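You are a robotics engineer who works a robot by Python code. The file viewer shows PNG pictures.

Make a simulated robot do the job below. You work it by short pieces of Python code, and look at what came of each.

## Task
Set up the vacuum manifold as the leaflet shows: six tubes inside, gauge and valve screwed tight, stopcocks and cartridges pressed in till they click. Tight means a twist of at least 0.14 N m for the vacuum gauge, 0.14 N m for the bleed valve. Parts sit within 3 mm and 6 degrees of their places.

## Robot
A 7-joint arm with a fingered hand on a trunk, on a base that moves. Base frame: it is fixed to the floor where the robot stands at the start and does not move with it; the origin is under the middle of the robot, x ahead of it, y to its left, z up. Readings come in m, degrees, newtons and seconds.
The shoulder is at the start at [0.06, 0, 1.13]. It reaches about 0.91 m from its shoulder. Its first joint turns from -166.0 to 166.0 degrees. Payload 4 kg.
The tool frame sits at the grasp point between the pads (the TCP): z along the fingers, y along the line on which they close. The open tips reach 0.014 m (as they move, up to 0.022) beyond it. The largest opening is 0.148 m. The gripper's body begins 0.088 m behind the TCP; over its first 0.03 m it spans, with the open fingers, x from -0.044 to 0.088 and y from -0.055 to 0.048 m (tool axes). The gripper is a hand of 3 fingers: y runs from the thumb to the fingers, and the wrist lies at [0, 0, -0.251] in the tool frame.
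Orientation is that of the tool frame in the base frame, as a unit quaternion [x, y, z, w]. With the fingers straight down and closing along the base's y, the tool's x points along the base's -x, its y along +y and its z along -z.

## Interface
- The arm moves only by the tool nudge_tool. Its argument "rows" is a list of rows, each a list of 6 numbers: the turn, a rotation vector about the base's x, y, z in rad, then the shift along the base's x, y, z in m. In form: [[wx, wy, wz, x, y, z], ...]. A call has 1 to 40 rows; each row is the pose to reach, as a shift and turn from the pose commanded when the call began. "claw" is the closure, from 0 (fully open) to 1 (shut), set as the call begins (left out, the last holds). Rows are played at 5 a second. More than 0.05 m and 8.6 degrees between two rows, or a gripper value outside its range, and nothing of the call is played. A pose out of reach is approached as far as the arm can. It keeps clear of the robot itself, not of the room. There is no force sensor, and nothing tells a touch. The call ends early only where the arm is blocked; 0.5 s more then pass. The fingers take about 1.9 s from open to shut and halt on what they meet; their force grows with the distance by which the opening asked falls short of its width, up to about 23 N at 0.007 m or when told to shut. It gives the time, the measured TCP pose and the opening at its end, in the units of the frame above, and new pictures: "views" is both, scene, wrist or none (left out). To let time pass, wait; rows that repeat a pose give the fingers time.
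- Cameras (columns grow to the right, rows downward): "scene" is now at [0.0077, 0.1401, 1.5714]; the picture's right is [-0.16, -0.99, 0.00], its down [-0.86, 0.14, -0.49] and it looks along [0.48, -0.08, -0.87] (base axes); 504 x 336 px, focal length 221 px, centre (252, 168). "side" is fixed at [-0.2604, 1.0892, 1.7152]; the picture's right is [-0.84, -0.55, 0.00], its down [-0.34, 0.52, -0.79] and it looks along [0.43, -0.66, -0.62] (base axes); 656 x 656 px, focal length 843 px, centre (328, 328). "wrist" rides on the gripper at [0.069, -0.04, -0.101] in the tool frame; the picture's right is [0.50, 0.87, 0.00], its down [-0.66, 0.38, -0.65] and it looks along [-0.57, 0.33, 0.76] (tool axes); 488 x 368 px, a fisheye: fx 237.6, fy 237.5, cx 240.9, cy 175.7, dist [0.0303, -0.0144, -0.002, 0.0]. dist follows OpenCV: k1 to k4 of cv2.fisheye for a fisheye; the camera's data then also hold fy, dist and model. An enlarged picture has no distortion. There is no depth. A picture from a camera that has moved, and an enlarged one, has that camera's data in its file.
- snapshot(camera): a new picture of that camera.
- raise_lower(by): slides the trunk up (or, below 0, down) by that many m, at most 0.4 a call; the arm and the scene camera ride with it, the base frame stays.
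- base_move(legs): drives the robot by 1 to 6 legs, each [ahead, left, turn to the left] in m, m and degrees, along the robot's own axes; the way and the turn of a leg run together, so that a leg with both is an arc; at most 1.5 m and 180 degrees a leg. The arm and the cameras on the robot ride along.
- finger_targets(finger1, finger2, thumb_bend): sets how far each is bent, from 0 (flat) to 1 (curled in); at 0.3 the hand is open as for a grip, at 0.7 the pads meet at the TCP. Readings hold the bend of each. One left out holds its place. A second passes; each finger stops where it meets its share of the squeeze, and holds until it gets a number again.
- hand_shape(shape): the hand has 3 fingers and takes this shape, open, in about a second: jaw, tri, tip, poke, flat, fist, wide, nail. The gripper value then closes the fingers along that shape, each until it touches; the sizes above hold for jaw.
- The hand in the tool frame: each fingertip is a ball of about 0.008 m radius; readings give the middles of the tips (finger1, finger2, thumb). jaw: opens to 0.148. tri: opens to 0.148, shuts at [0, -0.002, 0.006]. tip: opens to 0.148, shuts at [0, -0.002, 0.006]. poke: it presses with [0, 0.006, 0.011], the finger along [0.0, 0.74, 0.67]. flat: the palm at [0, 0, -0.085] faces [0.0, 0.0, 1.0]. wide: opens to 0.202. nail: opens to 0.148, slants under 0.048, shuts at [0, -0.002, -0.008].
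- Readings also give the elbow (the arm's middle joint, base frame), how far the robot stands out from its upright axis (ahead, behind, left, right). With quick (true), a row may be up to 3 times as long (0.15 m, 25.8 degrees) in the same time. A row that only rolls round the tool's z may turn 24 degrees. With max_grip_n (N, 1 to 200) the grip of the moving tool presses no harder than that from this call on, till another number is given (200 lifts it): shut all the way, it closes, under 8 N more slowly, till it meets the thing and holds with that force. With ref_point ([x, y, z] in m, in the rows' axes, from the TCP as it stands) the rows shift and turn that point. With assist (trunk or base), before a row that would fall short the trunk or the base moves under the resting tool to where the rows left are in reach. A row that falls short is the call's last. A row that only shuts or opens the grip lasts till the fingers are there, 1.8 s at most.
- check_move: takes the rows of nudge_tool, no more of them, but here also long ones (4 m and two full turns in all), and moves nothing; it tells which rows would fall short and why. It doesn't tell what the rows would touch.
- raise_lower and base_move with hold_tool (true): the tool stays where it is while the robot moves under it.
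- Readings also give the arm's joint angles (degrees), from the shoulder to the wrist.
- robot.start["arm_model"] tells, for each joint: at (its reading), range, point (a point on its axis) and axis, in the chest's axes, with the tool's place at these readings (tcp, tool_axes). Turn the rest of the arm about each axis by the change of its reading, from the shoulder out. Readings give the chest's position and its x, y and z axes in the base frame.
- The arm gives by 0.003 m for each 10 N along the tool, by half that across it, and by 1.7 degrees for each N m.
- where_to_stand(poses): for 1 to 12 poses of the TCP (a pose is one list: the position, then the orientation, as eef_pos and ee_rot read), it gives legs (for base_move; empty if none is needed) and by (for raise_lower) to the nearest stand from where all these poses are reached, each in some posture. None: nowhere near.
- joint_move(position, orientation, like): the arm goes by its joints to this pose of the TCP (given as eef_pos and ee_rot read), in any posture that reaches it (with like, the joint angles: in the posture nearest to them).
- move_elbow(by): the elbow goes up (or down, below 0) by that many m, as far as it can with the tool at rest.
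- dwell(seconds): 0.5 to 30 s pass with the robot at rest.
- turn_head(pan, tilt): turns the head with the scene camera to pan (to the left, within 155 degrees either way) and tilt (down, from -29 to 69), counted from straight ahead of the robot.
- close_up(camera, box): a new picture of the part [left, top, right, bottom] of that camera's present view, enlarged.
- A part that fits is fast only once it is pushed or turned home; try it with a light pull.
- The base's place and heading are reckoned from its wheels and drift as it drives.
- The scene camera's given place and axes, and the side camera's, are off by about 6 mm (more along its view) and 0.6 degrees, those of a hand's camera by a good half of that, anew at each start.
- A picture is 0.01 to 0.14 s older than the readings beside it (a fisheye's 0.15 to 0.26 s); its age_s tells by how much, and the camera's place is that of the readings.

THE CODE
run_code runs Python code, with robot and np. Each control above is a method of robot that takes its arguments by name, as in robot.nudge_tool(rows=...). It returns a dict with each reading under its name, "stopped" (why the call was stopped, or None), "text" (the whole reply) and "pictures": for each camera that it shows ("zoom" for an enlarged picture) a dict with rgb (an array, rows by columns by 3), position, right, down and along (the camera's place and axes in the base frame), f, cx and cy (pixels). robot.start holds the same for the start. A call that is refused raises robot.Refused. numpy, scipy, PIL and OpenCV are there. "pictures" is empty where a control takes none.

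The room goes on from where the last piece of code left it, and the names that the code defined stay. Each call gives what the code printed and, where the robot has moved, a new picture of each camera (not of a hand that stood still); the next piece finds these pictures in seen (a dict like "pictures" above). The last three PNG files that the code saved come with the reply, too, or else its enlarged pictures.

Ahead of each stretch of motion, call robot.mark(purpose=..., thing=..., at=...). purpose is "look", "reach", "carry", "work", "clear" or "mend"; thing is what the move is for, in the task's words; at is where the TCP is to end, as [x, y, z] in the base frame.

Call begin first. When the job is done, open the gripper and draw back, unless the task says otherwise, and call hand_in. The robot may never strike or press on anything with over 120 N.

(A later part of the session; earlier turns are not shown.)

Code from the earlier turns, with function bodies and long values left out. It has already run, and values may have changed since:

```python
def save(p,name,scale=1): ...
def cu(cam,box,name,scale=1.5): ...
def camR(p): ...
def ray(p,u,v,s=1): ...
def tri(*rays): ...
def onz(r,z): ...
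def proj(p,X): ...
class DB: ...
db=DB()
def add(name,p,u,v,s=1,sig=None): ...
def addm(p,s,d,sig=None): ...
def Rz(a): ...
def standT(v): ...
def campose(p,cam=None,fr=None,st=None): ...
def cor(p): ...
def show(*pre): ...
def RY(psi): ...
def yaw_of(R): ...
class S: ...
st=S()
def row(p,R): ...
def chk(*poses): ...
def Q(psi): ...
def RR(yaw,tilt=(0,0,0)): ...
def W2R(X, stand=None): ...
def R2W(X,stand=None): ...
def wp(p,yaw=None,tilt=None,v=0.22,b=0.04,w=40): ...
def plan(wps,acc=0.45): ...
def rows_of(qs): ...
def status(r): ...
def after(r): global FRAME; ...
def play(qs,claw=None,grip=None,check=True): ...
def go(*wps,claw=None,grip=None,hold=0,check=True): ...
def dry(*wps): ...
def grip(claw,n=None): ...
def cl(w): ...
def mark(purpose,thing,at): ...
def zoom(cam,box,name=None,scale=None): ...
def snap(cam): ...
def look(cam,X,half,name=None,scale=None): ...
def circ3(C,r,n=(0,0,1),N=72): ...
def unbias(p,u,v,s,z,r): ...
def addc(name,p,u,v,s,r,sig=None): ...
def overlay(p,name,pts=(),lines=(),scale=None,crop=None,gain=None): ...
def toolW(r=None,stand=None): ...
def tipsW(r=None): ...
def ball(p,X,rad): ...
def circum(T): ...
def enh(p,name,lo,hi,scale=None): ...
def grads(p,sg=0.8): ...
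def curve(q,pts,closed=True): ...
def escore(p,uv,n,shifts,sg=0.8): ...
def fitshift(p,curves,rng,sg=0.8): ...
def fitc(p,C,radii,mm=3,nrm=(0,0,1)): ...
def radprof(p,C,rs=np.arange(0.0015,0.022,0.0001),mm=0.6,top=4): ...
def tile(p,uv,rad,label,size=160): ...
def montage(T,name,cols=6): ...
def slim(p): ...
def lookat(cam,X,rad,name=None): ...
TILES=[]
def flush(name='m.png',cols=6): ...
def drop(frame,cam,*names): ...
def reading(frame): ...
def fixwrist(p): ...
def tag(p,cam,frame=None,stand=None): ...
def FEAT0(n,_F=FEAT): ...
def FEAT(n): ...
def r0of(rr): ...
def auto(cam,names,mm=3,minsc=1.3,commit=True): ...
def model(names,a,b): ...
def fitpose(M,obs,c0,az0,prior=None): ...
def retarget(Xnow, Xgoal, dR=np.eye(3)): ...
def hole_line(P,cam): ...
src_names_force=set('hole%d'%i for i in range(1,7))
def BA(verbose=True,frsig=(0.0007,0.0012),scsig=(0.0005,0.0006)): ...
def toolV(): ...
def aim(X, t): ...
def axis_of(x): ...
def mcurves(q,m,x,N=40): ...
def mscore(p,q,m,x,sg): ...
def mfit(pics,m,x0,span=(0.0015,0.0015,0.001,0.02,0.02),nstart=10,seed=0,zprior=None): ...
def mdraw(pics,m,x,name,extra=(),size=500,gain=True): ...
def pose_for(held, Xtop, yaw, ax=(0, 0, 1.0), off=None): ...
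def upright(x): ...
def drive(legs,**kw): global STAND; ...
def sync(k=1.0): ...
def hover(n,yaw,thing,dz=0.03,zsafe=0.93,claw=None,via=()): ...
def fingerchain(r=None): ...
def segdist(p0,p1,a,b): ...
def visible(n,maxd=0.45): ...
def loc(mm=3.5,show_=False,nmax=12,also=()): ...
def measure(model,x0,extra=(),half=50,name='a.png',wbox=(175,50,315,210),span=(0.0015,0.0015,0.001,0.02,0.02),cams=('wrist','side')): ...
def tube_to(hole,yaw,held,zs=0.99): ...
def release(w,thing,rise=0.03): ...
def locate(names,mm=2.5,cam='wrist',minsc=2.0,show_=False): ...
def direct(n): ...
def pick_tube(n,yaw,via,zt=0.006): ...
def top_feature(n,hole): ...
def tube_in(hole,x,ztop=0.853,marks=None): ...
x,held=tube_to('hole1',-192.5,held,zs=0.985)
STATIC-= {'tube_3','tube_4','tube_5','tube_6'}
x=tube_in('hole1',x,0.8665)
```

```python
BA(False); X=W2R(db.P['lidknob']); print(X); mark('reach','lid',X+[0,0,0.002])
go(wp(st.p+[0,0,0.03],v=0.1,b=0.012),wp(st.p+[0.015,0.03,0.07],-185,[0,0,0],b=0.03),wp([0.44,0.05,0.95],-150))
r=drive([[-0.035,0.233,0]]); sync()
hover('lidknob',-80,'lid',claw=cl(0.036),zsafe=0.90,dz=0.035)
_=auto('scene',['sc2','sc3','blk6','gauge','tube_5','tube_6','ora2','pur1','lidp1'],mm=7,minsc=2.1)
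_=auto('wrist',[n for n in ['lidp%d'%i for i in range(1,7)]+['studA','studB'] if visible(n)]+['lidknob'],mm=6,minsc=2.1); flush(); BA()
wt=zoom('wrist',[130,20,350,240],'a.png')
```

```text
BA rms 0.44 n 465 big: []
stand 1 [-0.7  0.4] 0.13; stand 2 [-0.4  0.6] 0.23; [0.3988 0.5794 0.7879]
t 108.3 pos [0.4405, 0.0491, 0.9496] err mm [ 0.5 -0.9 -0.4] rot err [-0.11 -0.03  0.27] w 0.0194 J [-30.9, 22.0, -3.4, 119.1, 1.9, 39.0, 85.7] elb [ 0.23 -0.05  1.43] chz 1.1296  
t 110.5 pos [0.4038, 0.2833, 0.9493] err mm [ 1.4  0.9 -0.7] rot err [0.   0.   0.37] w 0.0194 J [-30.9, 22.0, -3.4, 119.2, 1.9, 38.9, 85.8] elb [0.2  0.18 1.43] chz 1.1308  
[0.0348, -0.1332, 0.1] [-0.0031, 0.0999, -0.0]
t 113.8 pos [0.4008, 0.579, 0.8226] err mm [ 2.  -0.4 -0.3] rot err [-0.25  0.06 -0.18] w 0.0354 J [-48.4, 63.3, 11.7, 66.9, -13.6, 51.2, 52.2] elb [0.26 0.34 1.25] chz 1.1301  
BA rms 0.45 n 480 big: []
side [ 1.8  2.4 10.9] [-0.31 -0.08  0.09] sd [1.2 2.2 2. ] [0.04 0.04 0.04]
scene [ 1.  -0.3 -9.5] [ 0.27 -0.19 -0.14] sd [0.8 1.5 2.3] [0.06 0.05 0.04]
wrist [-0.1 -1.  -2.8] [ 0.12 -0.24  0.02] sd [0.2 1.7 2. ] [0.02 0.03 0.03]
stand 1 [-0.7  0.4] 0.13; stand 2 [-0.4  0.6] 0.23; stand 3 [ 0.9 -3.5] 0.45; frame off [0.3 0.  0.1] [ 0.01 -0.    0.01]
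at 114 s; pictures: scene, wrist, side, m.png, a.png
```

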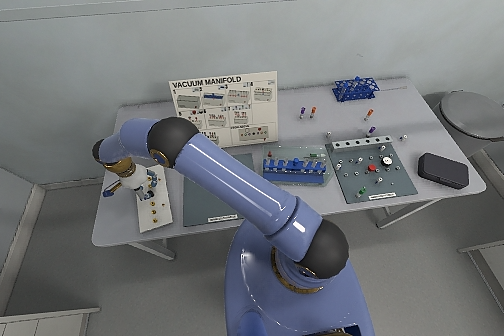

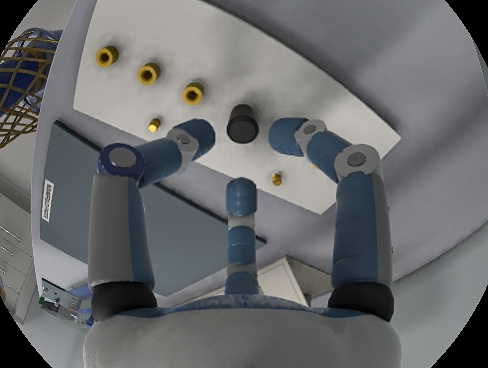

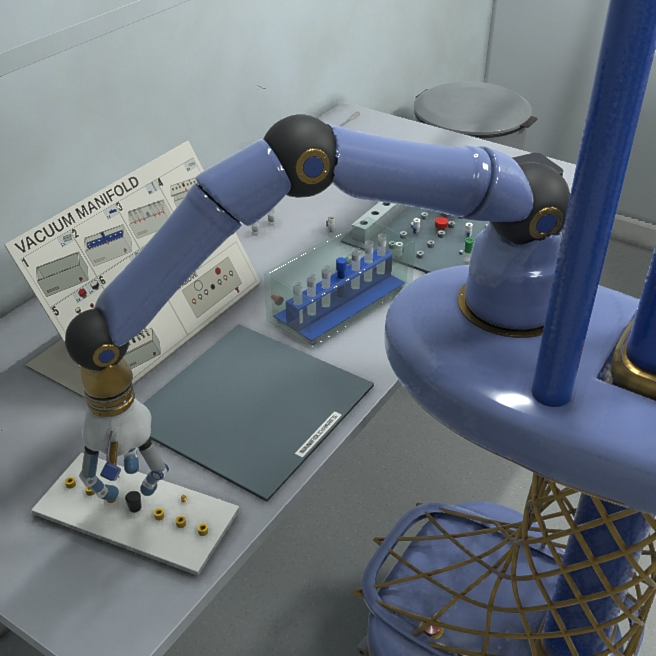

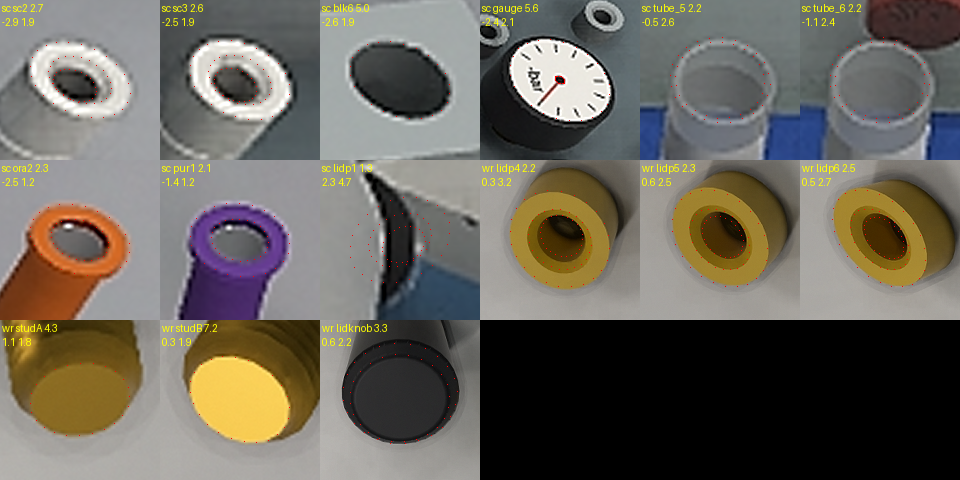

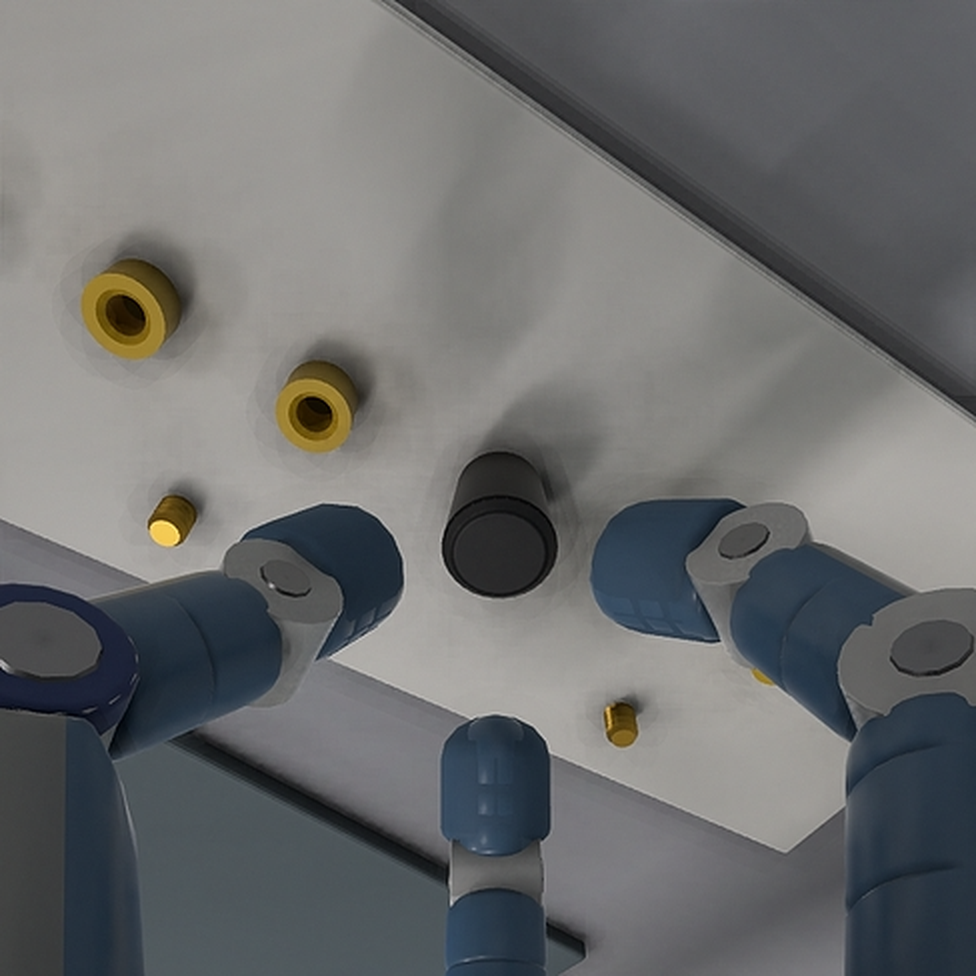

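```python
_=auto('side',['lidp1','lidp4','lidp5','lidp6','studB','lidknob'],mm=1.5); flush(); BA(False); show('lid','stud')
LM,lc,laz=model(['lidp%d'%i for i in range(1,7)]+['lidc%d'%i for i in range(1,5)]+['lidknob','studA','studB'],'lidp1','lidp6')
print(np.degrees(laz)); 
for k,v in LM.items(): print(k,(v*1000).round(1))
pn=aim(db.P['lidknob'],[0,-0.0005,0.0005]); print((pn-st.p)*1000); assert np.linalg.norm((pn-st.p)[:2])<0.005
go(wp(pn,v=0.06)); grip(1.0,200); print(circum(st.r['fingertips']))
wt=zoom('wrist',[130,20,350,240],'a.png'); _=look('side',db.P['lidknob'],55,'b.png')
```

```text
BA rms 0.46 n 486 big: []
stand 1 [-0.7  0.4] 0.13; stand 2 [-0.4  0.6] 0.23; stand 3 [ 0.9 -3.3] 0.44; frame off [ 0.4 -0.1  0.1] [-0.   -0.01  0.03]
lidc1 [0.5386 0.5473 0.762 ] [0.8 0.7 2.7]
lidc2 [0.2745 0.4993 0.762 ] [0.6 0.6 2.7]
lidc3 [0.2534 0.6154 0.762 ] [0.6 0.6 2.7]
lidc4 [0.5174 0.6641 0.762 ] [0.8 0.7 2.7]
lidknob [0.3961 0.5817 0.788 ] [0.5 0.4 2.6]
lidp1 [0.5042 0.6014 0.7722] [0.5 0.5 2.6]
lidp2 [0.4697 0.5949 0.7724] [0.6 0.5 2.6]
lidp3 [0.4353 0.5887 0.7723] [0.6 0.5 2.6]
lidp4 [0.3568 0.5745 0.7722] [0.5 0.4 2.6]
lidp5 [0.3224 0.5681 0.7724] [0.5 0.4 2.6]
lidp6 [0.2881 0.5618 0.7723] [0.5 0.4 2.6]
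studA [0.4597 0.5547 0.7718] [0.8 0.6 2.8]
studB [0.3466 0.534  0.7721] [0.5 0.5 2.7]
10.401043611726799
lidp1 [109.9  -0.   -0.1]
lidp2 [74.7 -0.3  0.1]
lidp3 [39.8 -0.1  0. ]
lidp4 [-40.    0.1  -0.1]
lidp5 [-75.   -0.    0.1]
lidp6 [-109.9   -0.     0.1]
lidc1 [133.9 -59.5 -10.3]
lidc2 [-134.5  -59.   -10.3]
lidc3 [-134.3   59.   -10.3]
lidc4 [134.1  59.3 -10.2]
lidknob [-0.1  0.1 15.8]
studA [ 57.6 -37.9  -0.4]
studB [-57.4 -37.9  -0.2]
[ -0.8043   2.2692 -33.9886]
t 115.0 pos [0.3978, 0.583, 0.789] err mm [-0.2  1.3  0.1] rot err [-0.16 -0.01 -0.18] w 0.0354 J [-49.1, 67.5, 11.1, 64.8, -13.8, 49.0, 52.5] elb [0.27 0.35 1.23] chz 1.1301  
t 116.9 pos [0.3978, 0.5832, 0.7886] err mm [-0.2  1.5 -0.3] rot err [-0.16 -0.01 -0.18] w 0.0177 J [-49.1, 67.5, 11.1, 64.8, -13.8, 49.0, 52.5] elb [0.27 0.35 1.23] chz 1.1301  
(array([-0.0002,  0.0001]), np.float64(0.015184268120177218))
at 117 s; pictures: scene, wrist, side, m.png, a.png, b.png
```

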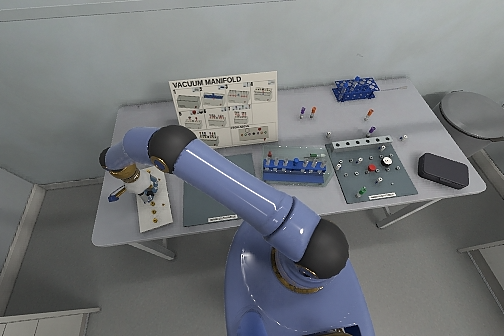

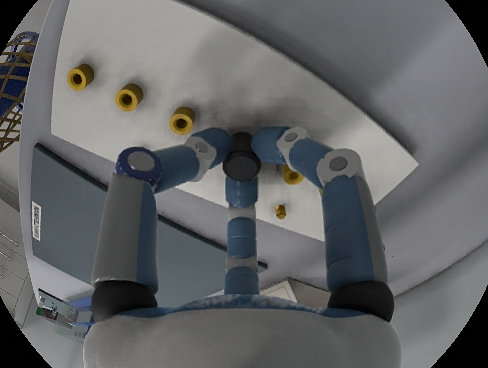

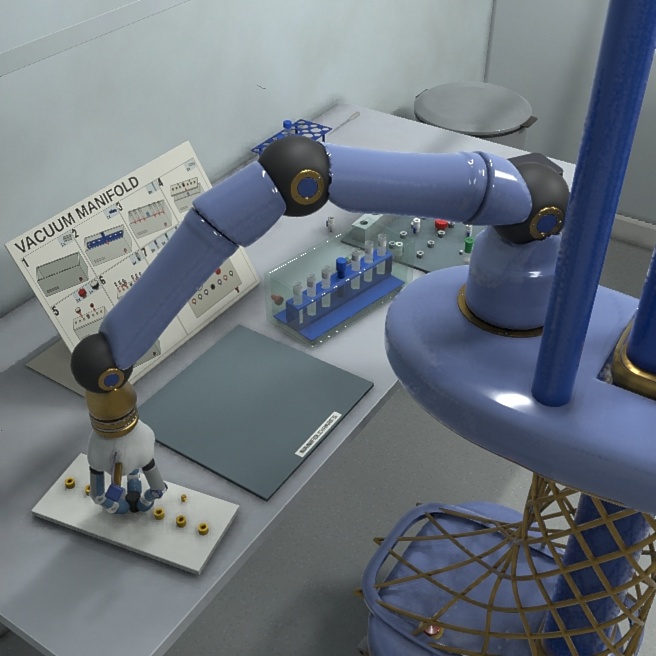

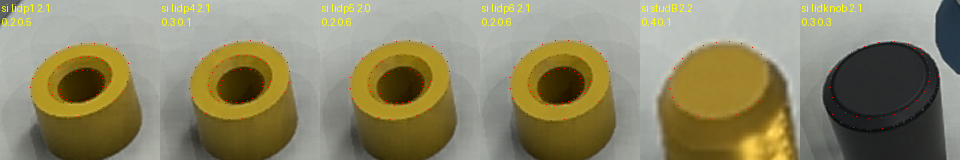

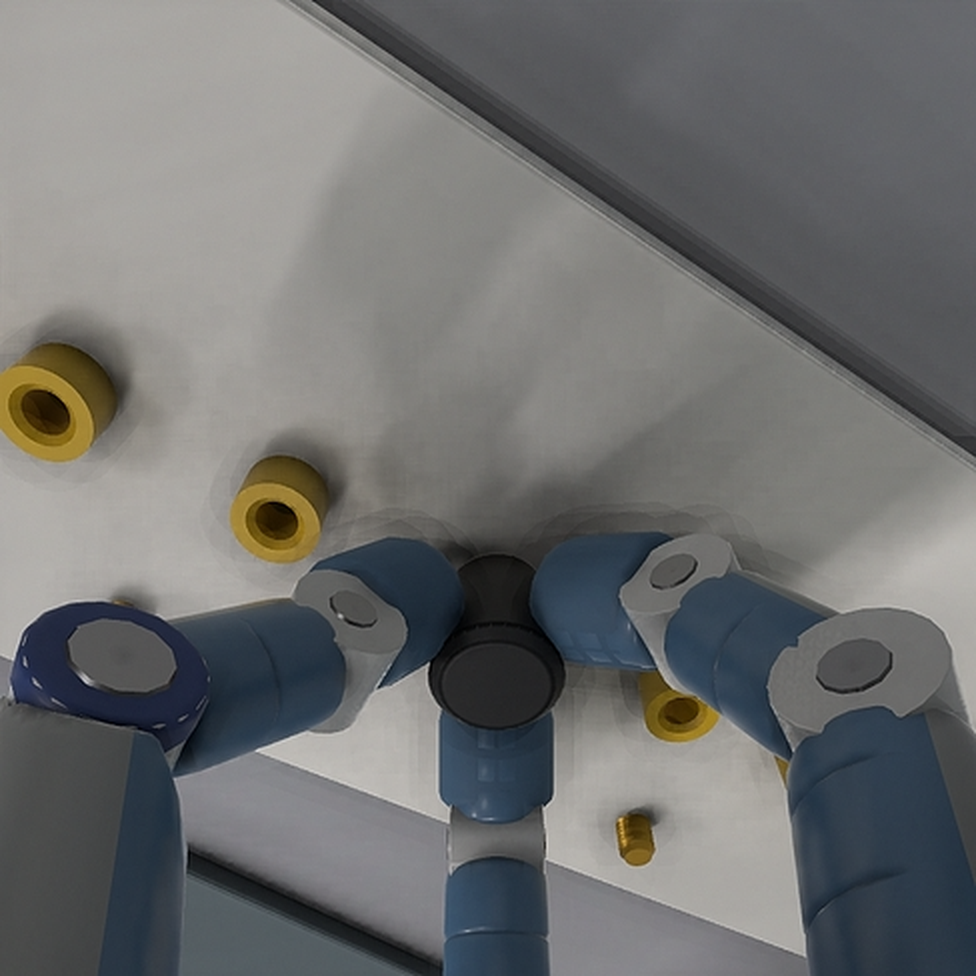

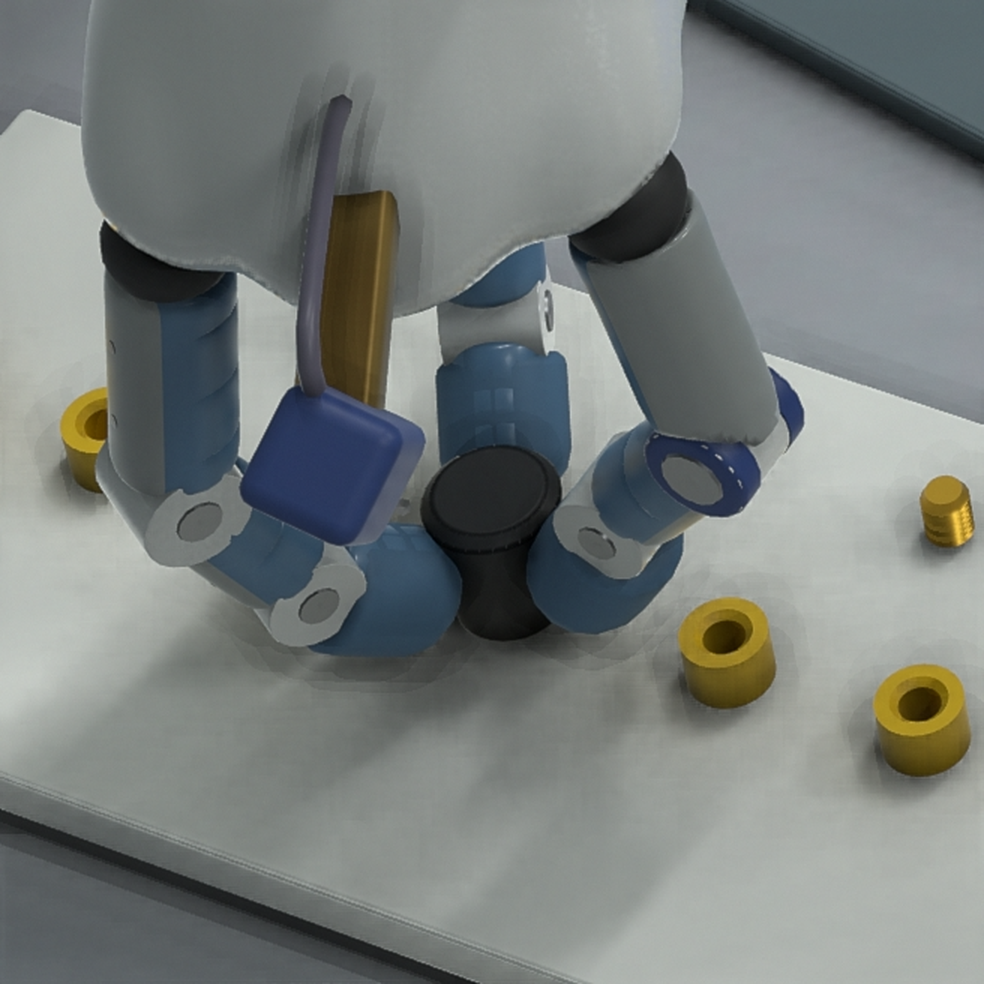

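```python
for i in range(1,7): STATIC.discard('lidp%d'%i)
STATIC.discard('rackknob2')
def chamber():
    cc=[db.P['ch%d'%i] for i in range(1,5)]; return np.mean(cc,0),np.arctan2(*(cc[0]-cc[1]+cc[3]-cc[2])[1::-1])
CC,CAZ=chamber(); print(CC,np.degrees(CAZ))
tgt=W2R([CC[0],CC[1],0.909]); yw=st.yaw+np.degrees(CAZ-np.pi-laz); p=st.p
mark('carry','lid',[tgt[0],tgt[1],0.897])
go(wp([p[0],p[1],0.82],v=0.07,b=0.01),wp([p[0]+0.005,p[1]-0.10,0.93],st.yaw-20,b=0.07,w=30),wp([tgt[0],tgt[1]+0.04,0.945],yw+3,b=0.035,w=33),wp(tgt,yw,v=0.07))
wt=zoom('wrist',[90,0,390,240],'a.png'); sb=look('side',CC,85,'b.png'); hb=look('scene',CC,48,'c.png')
```

```text
[0.4177 0.0021 0.8578] 77.62625374304788
t 122.6 pos [0.4183, 0.0027, 0.9088] err mm [ 1.5  0.6 -0.2] rot err [-0.08  0.35 -0.08] w 0.018 J [0.0, 26.4, -17.5, 123.9, 14.5, 31.9, 74.5] elb [0.24 0.09 1.42] chz 1.1307
at 123 s; pictures: scene, wrist, side, a.png, b.png, c.png
```

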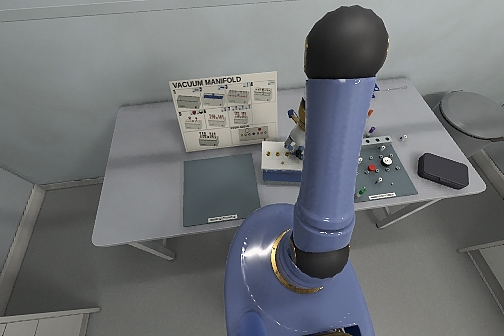

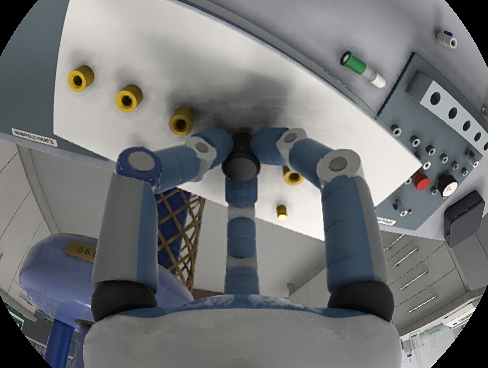

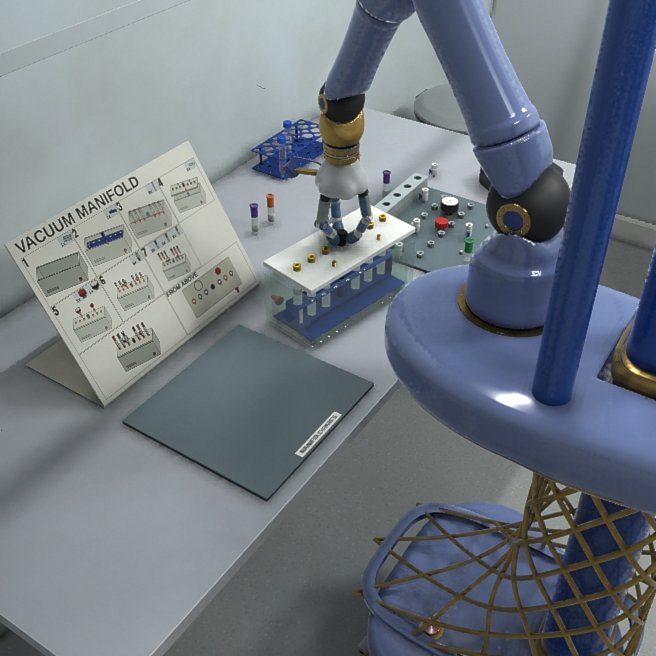

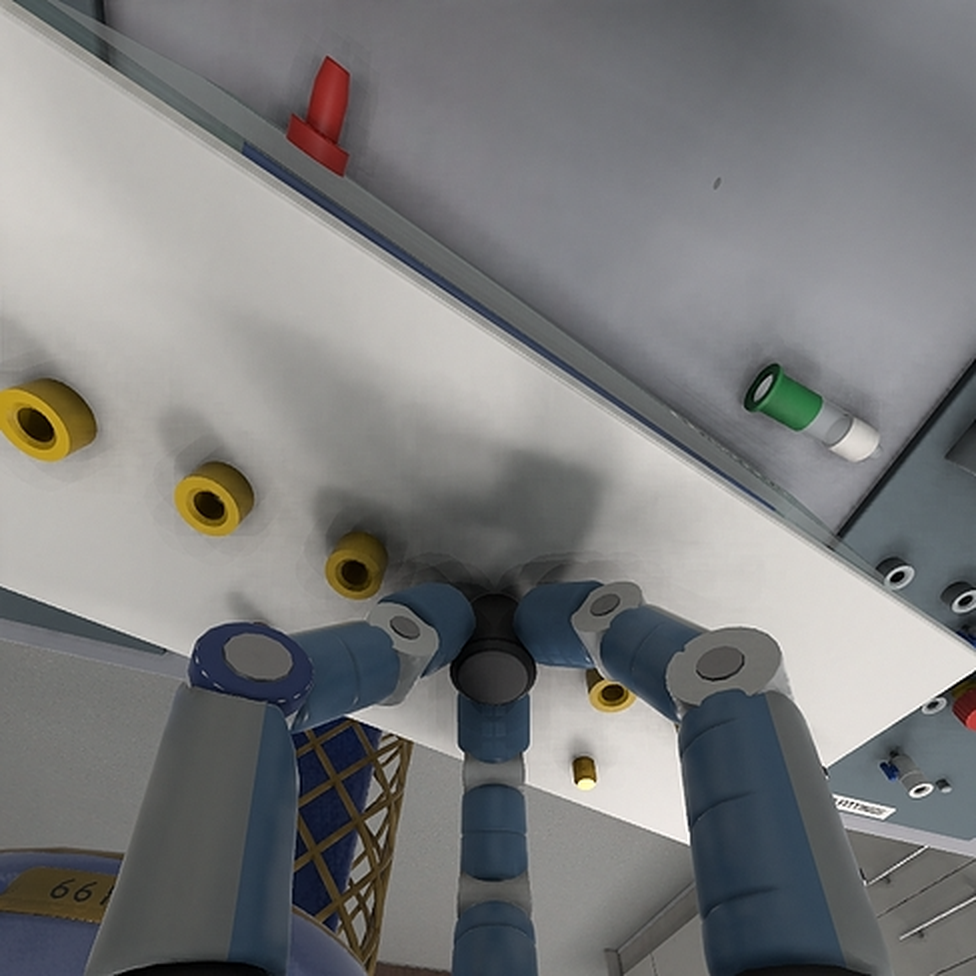

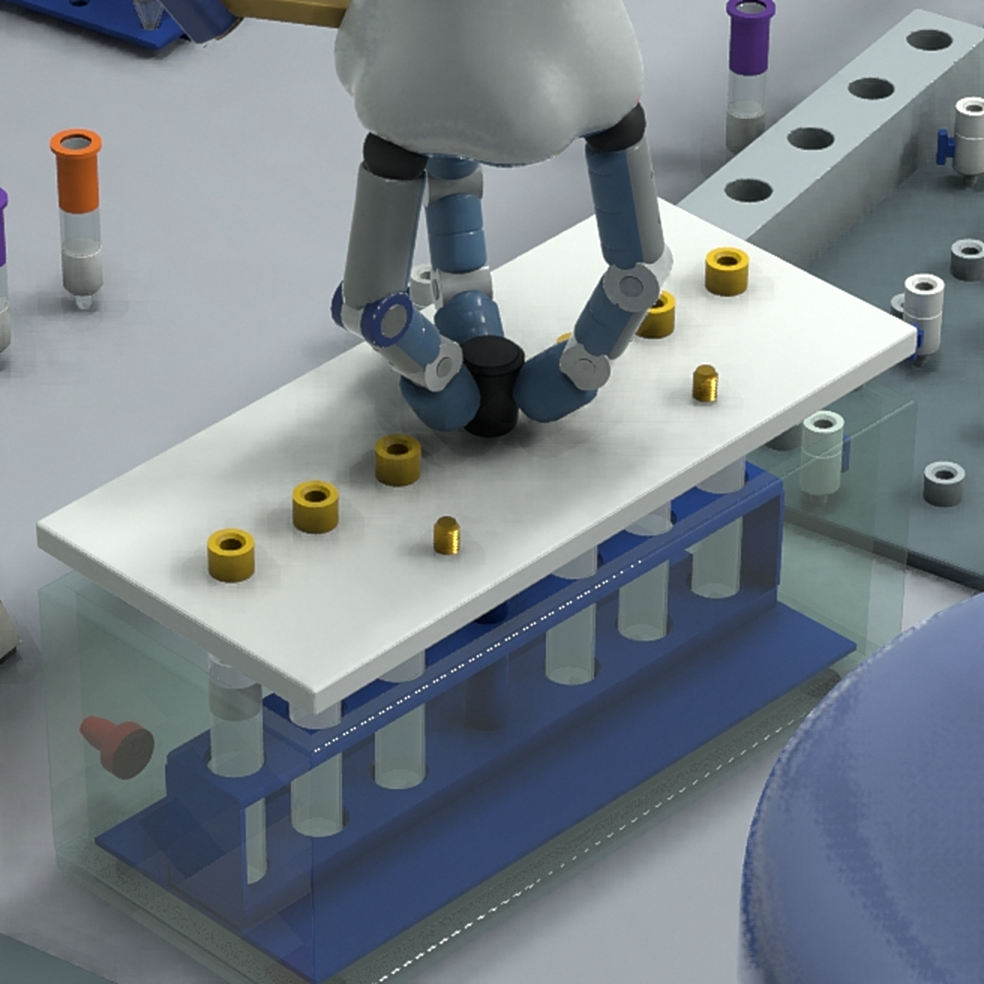

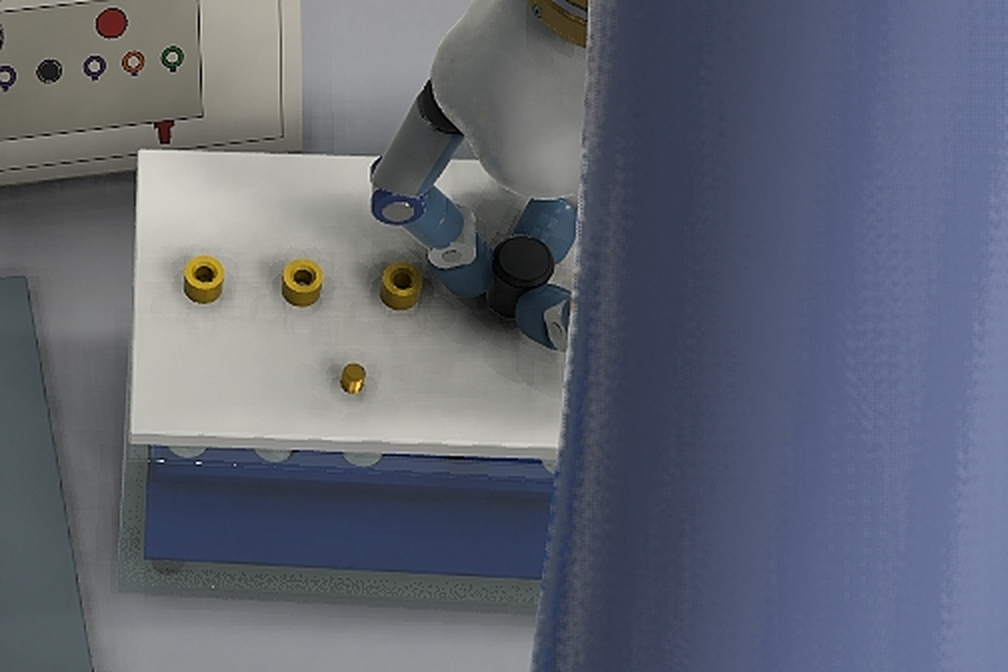

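```python
for k in (1,2,3,4,5,6): LM['lidp%d'%k]=np.array([[0.11,0.075,0.04,-0.04,-0.075,-0.11][k-1]*0.999,0,0])
LM['studA']=np.array([0.0575,-0.038,-0.0002]); LM['studB']=np.array([-0.0575,-0.038,-0.0002]); LM['lidknob']=np.array([0,0,0.0158])
def rigid(M,c,R,views,mm=3,minsc=1.7):
    ob=[]
    for cam,names in views.items():
        for n in names: db.P[n+'_t']=c+R@M[n]
        r=auto(cam,[n+'_t' for n in names],mm=mm,commit=False)
        ob+=[(n[:-2],v[0],v[1][0],v[1][1],1) for n,v in r.items() if v[2]>minsc]
    print([(o[0],o[1]['cam'][:2]) for o in ob]); return fitpose(M,ob,c,np.arctan2(R[1,0],R[0,0]))
locate(['sc1','ka1','ka2','blk1','blk2','blk3','blk4','sc6','valve','gauge','sc4'],mm=3)
o,Rt=toolV()
c,R,x=rigid(LM,o-[0,0,0.016],Rz(CAZ-np.pi),dict(wrist=['lidp4','lidp5','lidp6','studA','lidknob'],side=['lidp1','lidp4','lidp5','lidp6','studA','studB'],scene=['lidp4','lidp5','lidp6','studB']),mm=4); flush()
plug=c+R@[0,0,-0.026]; print('plug',plug,'diff',(CC-plug)*1000,'daz',np.degrees(CAZ-np.pi-x[5]))
overlay(sb,'a.png',[db.P['ch%d'%i] for i in range(1,5)]+[c+R@LM['lidc%d'%i] for i in range(1,5)])
```

```text
locate [ 0.   -0.01  0.88] [0.03 0.   0.01] {'sc1': 0.6, 'ka1': 0.2, 'ka2': 0.3, 'blk1': 0.1, 'blk2': 0.2, 'blk3': 0.7, 'blk4': 0.5, 'sc6': 0.5, 'valve': 0.2, 'gauge': 0.4, 'sc4': 0.2}
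[('lidp4', 'wr'), ('lidp5', 'wr'), ('lidp6', 'wr'), ('studA', 'wr'), ('lidknob', 'wr'), ('lidp1', 'si'), ('lidp4', 'si'), ('lidp5', 'si'), ('lidp6', 'si'), ('studA', 'si'), ('studB', 'si'), ('lidp6', 'sc'), ('studB', 'sc')]
pose [0.4181 0.0024 0.8939] tilt [-0.84 -0.72] az -101.56 res [1.2, 2.0, 0.9, 0.6, 1.0, 0.2, 0.3, 0.7, 0.7, 0.7, 0.6, 0.3, 2.2]
plug [0.4184 0.0021 0.8679] diff [ -0.738   -0.0095 -10.0882] daz -0.8164770859381429
at 123 s; pictures: m.png, a.png
```

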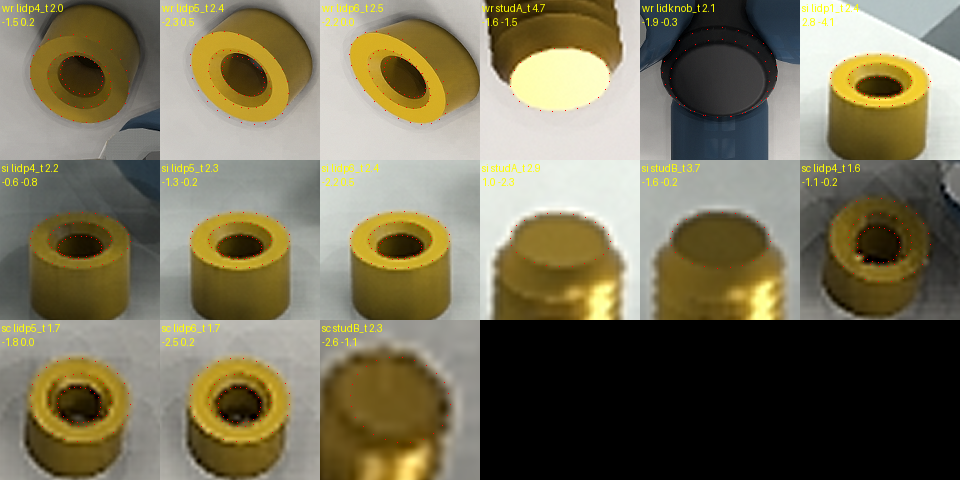

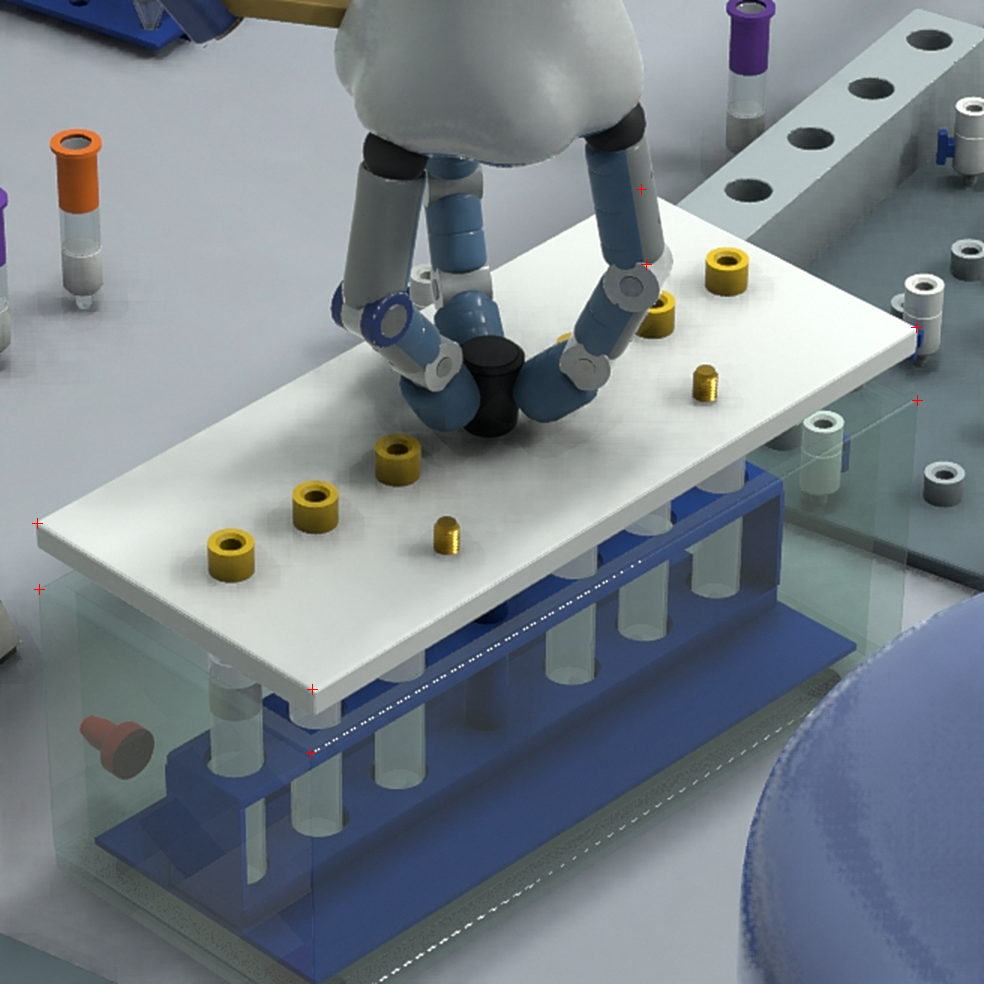

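```python
pn,y,tl=retarget(plug,[CC[0],CC[1],CC[2]+0.003],Rz(CAZ-np.pi)@R.T); go(wp(pn,y,tl,v=0.015,w=3))
LV=dict(wrist=['lidp4','lidp5','lidp6','studA','lidknob'],side=['lidp1','lidp4','lidp5','lidp6','studA','studB'],scene=['lidp4','lidp5','lidp6','studB'])
locate(['sc1','ka1','ka2','blk1','blk2','blk3','blk4','sc6','valve','gauge','sc4'],mm=3)
c,R,x=rigid(LM,CC+[0,0,0.029],Rz(CAZ-np.pi),LV,mm=3); TILES.clear()
plug=c+R@[0,0,-0.026]; print('plug',plug,'diff',(CC-plug)*1000,'daz',np.degrees(CAZ-np.pi-x[5]))
```

```text
t 123.5 pos [0.4184, 0.0019, 0.9024] err mm [1.8 0.4 0.5] rot err [-0.3   0.04  0.27] w 0.018 J [1.0, 27.7, -16.8, 123.4, 15.6, 31.8, 73.8] elb [0.24 0.09 1.41] chz 1.1307  
locate [-0.14 -0.45 -0.46] [ 0.01 -0.04  0.01] {'sc1': 0.6, 'ka1': 0.5, 'ka2': 0.2, 'blk1': 0.5, 'blk2': 0.2, 'blk3': 0.2, 'blk4': 0.4, 'sc6': 0.2, 'valve': 0.2, 'gauge': 0.3, 'sc4': 0.1}
[('lidp4', 'wr'), ('lidp5', 'wr'), ('lidp6', 'wr'), ('studA', 'wr'), ('lidknob', 'wr'), ('lidp1', 'si'), ('lidp4', 'si'), ('lidp5', 'si'), ('lidp6', 'si'), ('studA', 'si'), ('studB', 'si'), ('studB', 'sc')]
pose [0.4182 0.0022 0.8876] tilt [-0.33 -0.44] az -101.96 res [0.5, 0.6, 0.4, 1.0, 0.3, 0.6, 1.0, 1.1, 1.4, 1.1, 1.3, 1.3]
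plug [0.4184 0.0021 0.8616] diff [-0.6925 -0.0019 -3.8077] daz -0.41094751640974714
at 124 s; pictures: scene, wrist, side, 756_zoom.png, 757_zoom.png, 758_zoom.png
```

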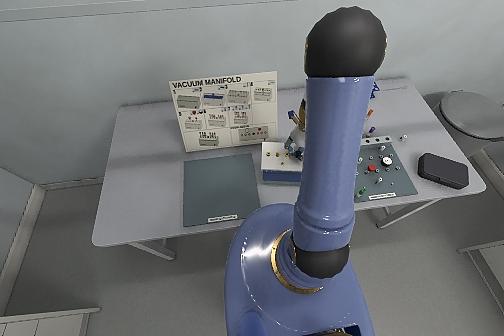

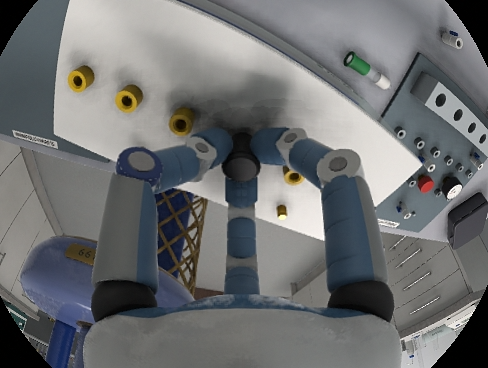

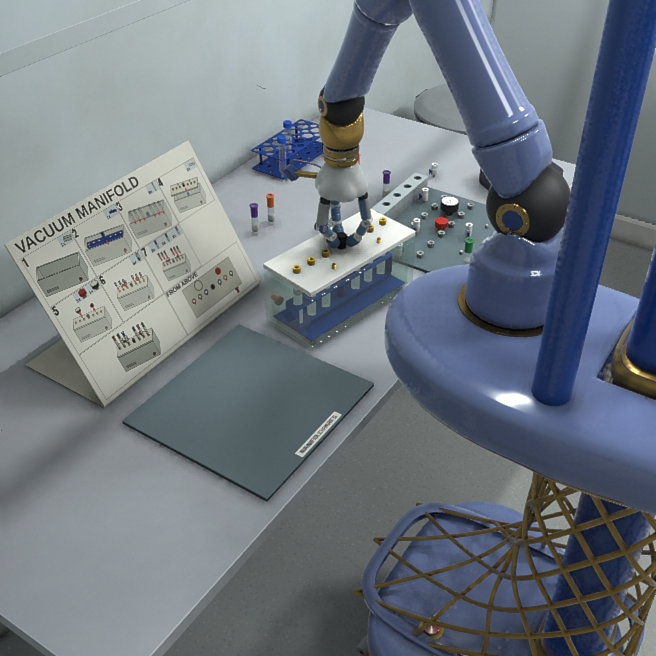

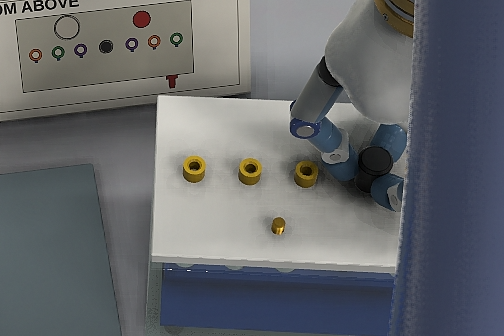

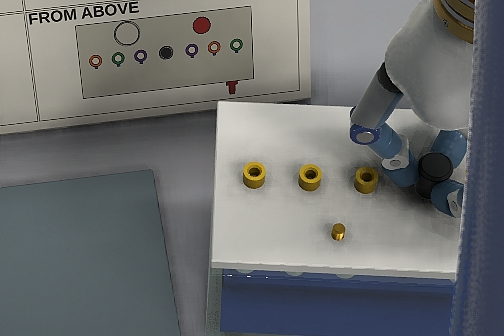

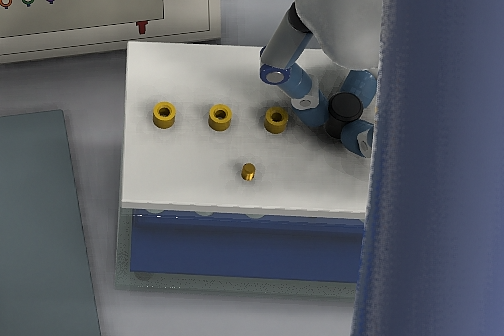

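```python
pn,y,tl=retarget(plug,[CC[0],CC[1],CC[2]+0.0015],Rz(CAZ-np.pi)@R.T); go(wp(pn,y,tl,v=0.01,w=2,b=0.0005),wp(pn-[0,0,0.0085],v=0.015))
locate(['sc1','ka1','ka2','blk1','blk2','blk3','blk4','sc6','valve','gauge','sc4'],mm=3)
c,R,x=rigid(LM,CC+[0,0,0.020],Rz(CAZ-np.pi),LV,mm=3); TILES.clear()
print('diff',(CC-c)*1000,'daz',np.degrees(CAZ-np.pi-x[5])); sb=look('side',CC,85,'b.png')
```

```text
t 124.7 pos [0.4179, 0.0004, 0.8929] err mm [ 1.7 -0.9  1.8] rot err [-0.14  0.01 -0.02] w 0.0182 J [2.0, 29.3, -16.0, 123.0, 16.8, 31.2, 73.0] elb [0.25 0.09 1.41] chz 1.1309  
blk4 out of view
locate [-0.99 -0.31  0.55] [-0.01 -0.05 -0.03] {'sc1': 0.5, 'ka1': 0.5, 'ka2': 0.4, 'blk1': 0.0, 'blk2': 0.3, 'blk3': 0.1, 'sc6': 0.1, 'valve': 0.5, 'gauge': 0.5, 'sc4': 0.1}
[('lidp4', 'wr'), ('lidp5', 'wr'), ('lidp6', 'wr'), ('studA', 'wr'), ('lidknob', 'wr'), ('lidp1', 'si'), ('lidp4', 'si'), ('lidp5', 'si'), ('lidp6', 'si'), ('studA', 'si'), ('studB', 'si'), ('studB', 'sc')]
pose [0.4175 0.0027 0.878 ] tilt [0.03 0.09] az -102.39 res [0.3, 0.8, 0.8, 1.0, 0.5, 0.5, 0.3, 0.4, 0.4, 0.6, 0.4, 0.4]
diff [  0.2047  -0.6657 -20.2128] daz 0.01996744842739237
at 125 s; pictures: scene, wrist, side, b.png
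```

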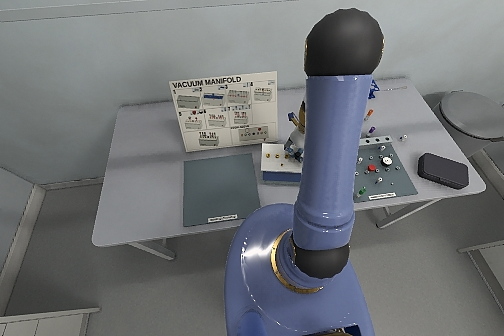

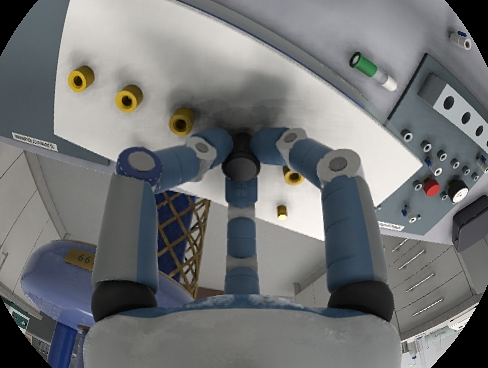

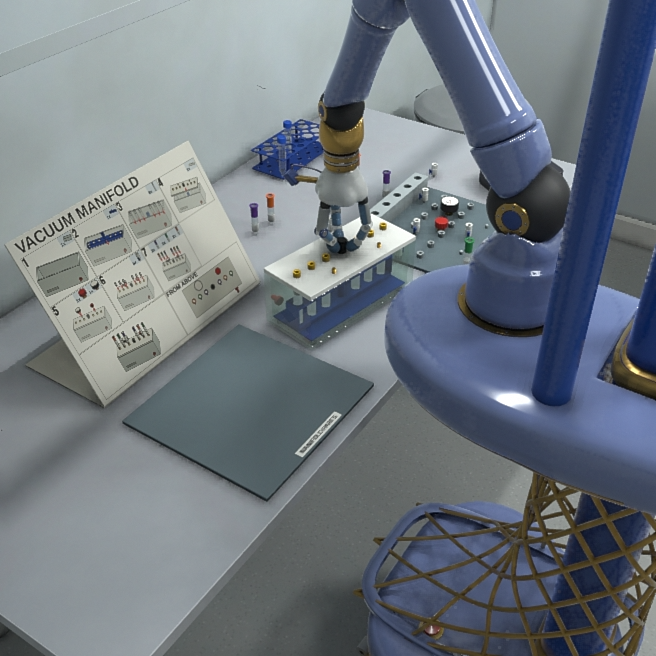

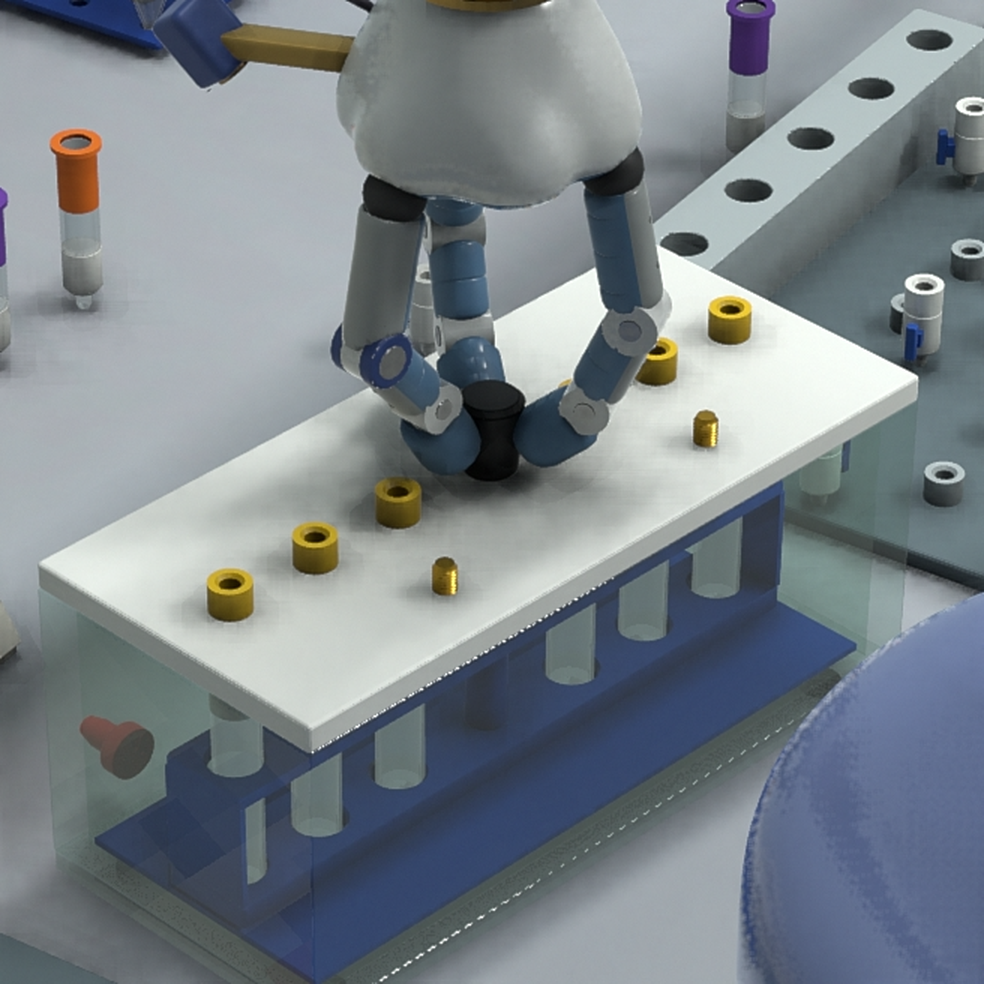

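```python
up=release(0.036,'lid')
names={'port1':'lidp1','port2':'lidp2','port3':'lidp3','port4':'lidp4','port5':'lidp5','port6':'lidp6','studG':'studA','studV':'studB','lidknob2':'lidknob'}
for k,v in names.items(): db.P[k]=c+R@LM[v]
locate(['sc1','ka1','ka2','blk1','blk2','blk3','sc6','valve','gauge','sc4'],mm=3)
_=auto('wrist',['port4','port5','port6','studG','lidknob2'],mm=2,minsc=1.7); _=auto('side',['port1','port4','port5','port6','studG','studV','lidknob2'],mm=1.5,minsc=1.7); _=auto('scene',['port4','port5','port6','studV'],mm=1.5,minsc=1.4); TILES.clear()
def lid_rigid(P,cam):
    N=[n for n in names if n in db.lidn]; A=np.array([P(n) for n in N]); B=np.array([LM[names[n]] for n in N]); a=A-A.mean(0); b=B-B.mean(0)
    az=np.arctan2((b[:,0]*a[:,1]-b[:,1]*a[:,0]).sum(),(b[:,:2]*a[:,:2]).sum()); return ((a-b@Rz(az).T)/0.00012).ravel()
def BAL(v=False):
    db.lidn={o[0] for o in db.obs if o[0] in names}; src_names_force.update(db.lidn); BA(v)
    N=list(db.lidn); A=np.array([db.P[n] for n in N]); B=np.array([LM[names[n]] for n in N]); a=A-A.mean(0); b=B-B.mean(0); az=np.arctan2((b[:,0]*a[:,1]-b[:,1]*a[:,0]).sum(),(b[:,:2]*a[:,:2]).sum())
    db.lidaz=az
    for n in names:
        if n not in db.lidn: db.P[n]=A.mean(0)+Rz(az)@(LM[names[n]]-B.mean(0))
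db.extra.append(lid_rigid); BAL(); show('port','studG','studV','lidknob2','gauge','valve','matc'); print(np.degrees(db.lidaz))
STATIC|={'port%d'%i for i in range(1,7)}|{'lidknob2','studG','studV'}
sg_=look('side',(db.P['gauge']+db.P['valve'])/2-[0,0,0.01],30,'a.png'); wg=lookat('wrist',db.P['valve']-[0,0,0.01],0.07,'b.png')
```

```text
t 125.9 pos [0.4174, 0.0018, 0.8914] err mm [1.2 0.5 0.3] rot err [-0.14  0.01  0.11] w 0.0364 J [2.1, 29.6, -15.9, 123.1, 16.9, 30.9, 72.9] elb [0.25 0.08 1.41] chz 1.1307  
locate [-0.32 -0.6   0.31] [ 0.04 -0.02 -0.03] {'sc1': 0.6, 'ka1': 0.3, 'ka2': 0.1, 'blk1': 0.4, 'blk2': 0.5, 'blk3': 0.2, 'sc6': 0.3, 'valve': 0.2, 'gauge': 0.2, 'sc4': 0.1}
BA rms 0.45 n 539 big: []
stand 1 [-0.7  0.4] 0.12; stand 2 [-0.4  0.7] 0.23; stand 3 [ 0.9 -3. ] 0.44; frame off [-0.1 -0.5  0.2] [ 0.04 -0.02 -0.04]
gauge [ 0.3929 -0.3966  0.7861] [0.4 0.3 2.6]
lidknob2 [0.4175 0.0028 0.8938] [0.3 0.3 2.6]
matc [0.5394 0.1592 0.7519] [0.5 0.5 2.7]
port1 [ 0.3938 -0.1045  0.8781] [0.3 0.3 2.6]
port2 [ 0.4014 -0.0703  0.8781] [0. 0. 0.]
port3 [ 0.4089 -0.0362  0.8781] [0. 0. 0.]
port4 [0.4261 0.0419 0.878 ] [0.3 0.3 2.6]
port5 [0.4335 0.076  0.8781] [0.3 0.3 2.6]
port6 [0.4411 0.1102 0.8781] [0.3 0.3 2.6]
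studG [ 0.368  -0.0452  0.8779] [0.3 0.3 2.6]
studV [0.3927 0.0671 0.8779] [0.3 0.3 2.6]
valve [ 0.3766 -0.3266  0.7775] [0.4 0.4 2.6]
-102.40536793254076
at 126 s; pictures: scene, wrist, side, a.png, b.png
```

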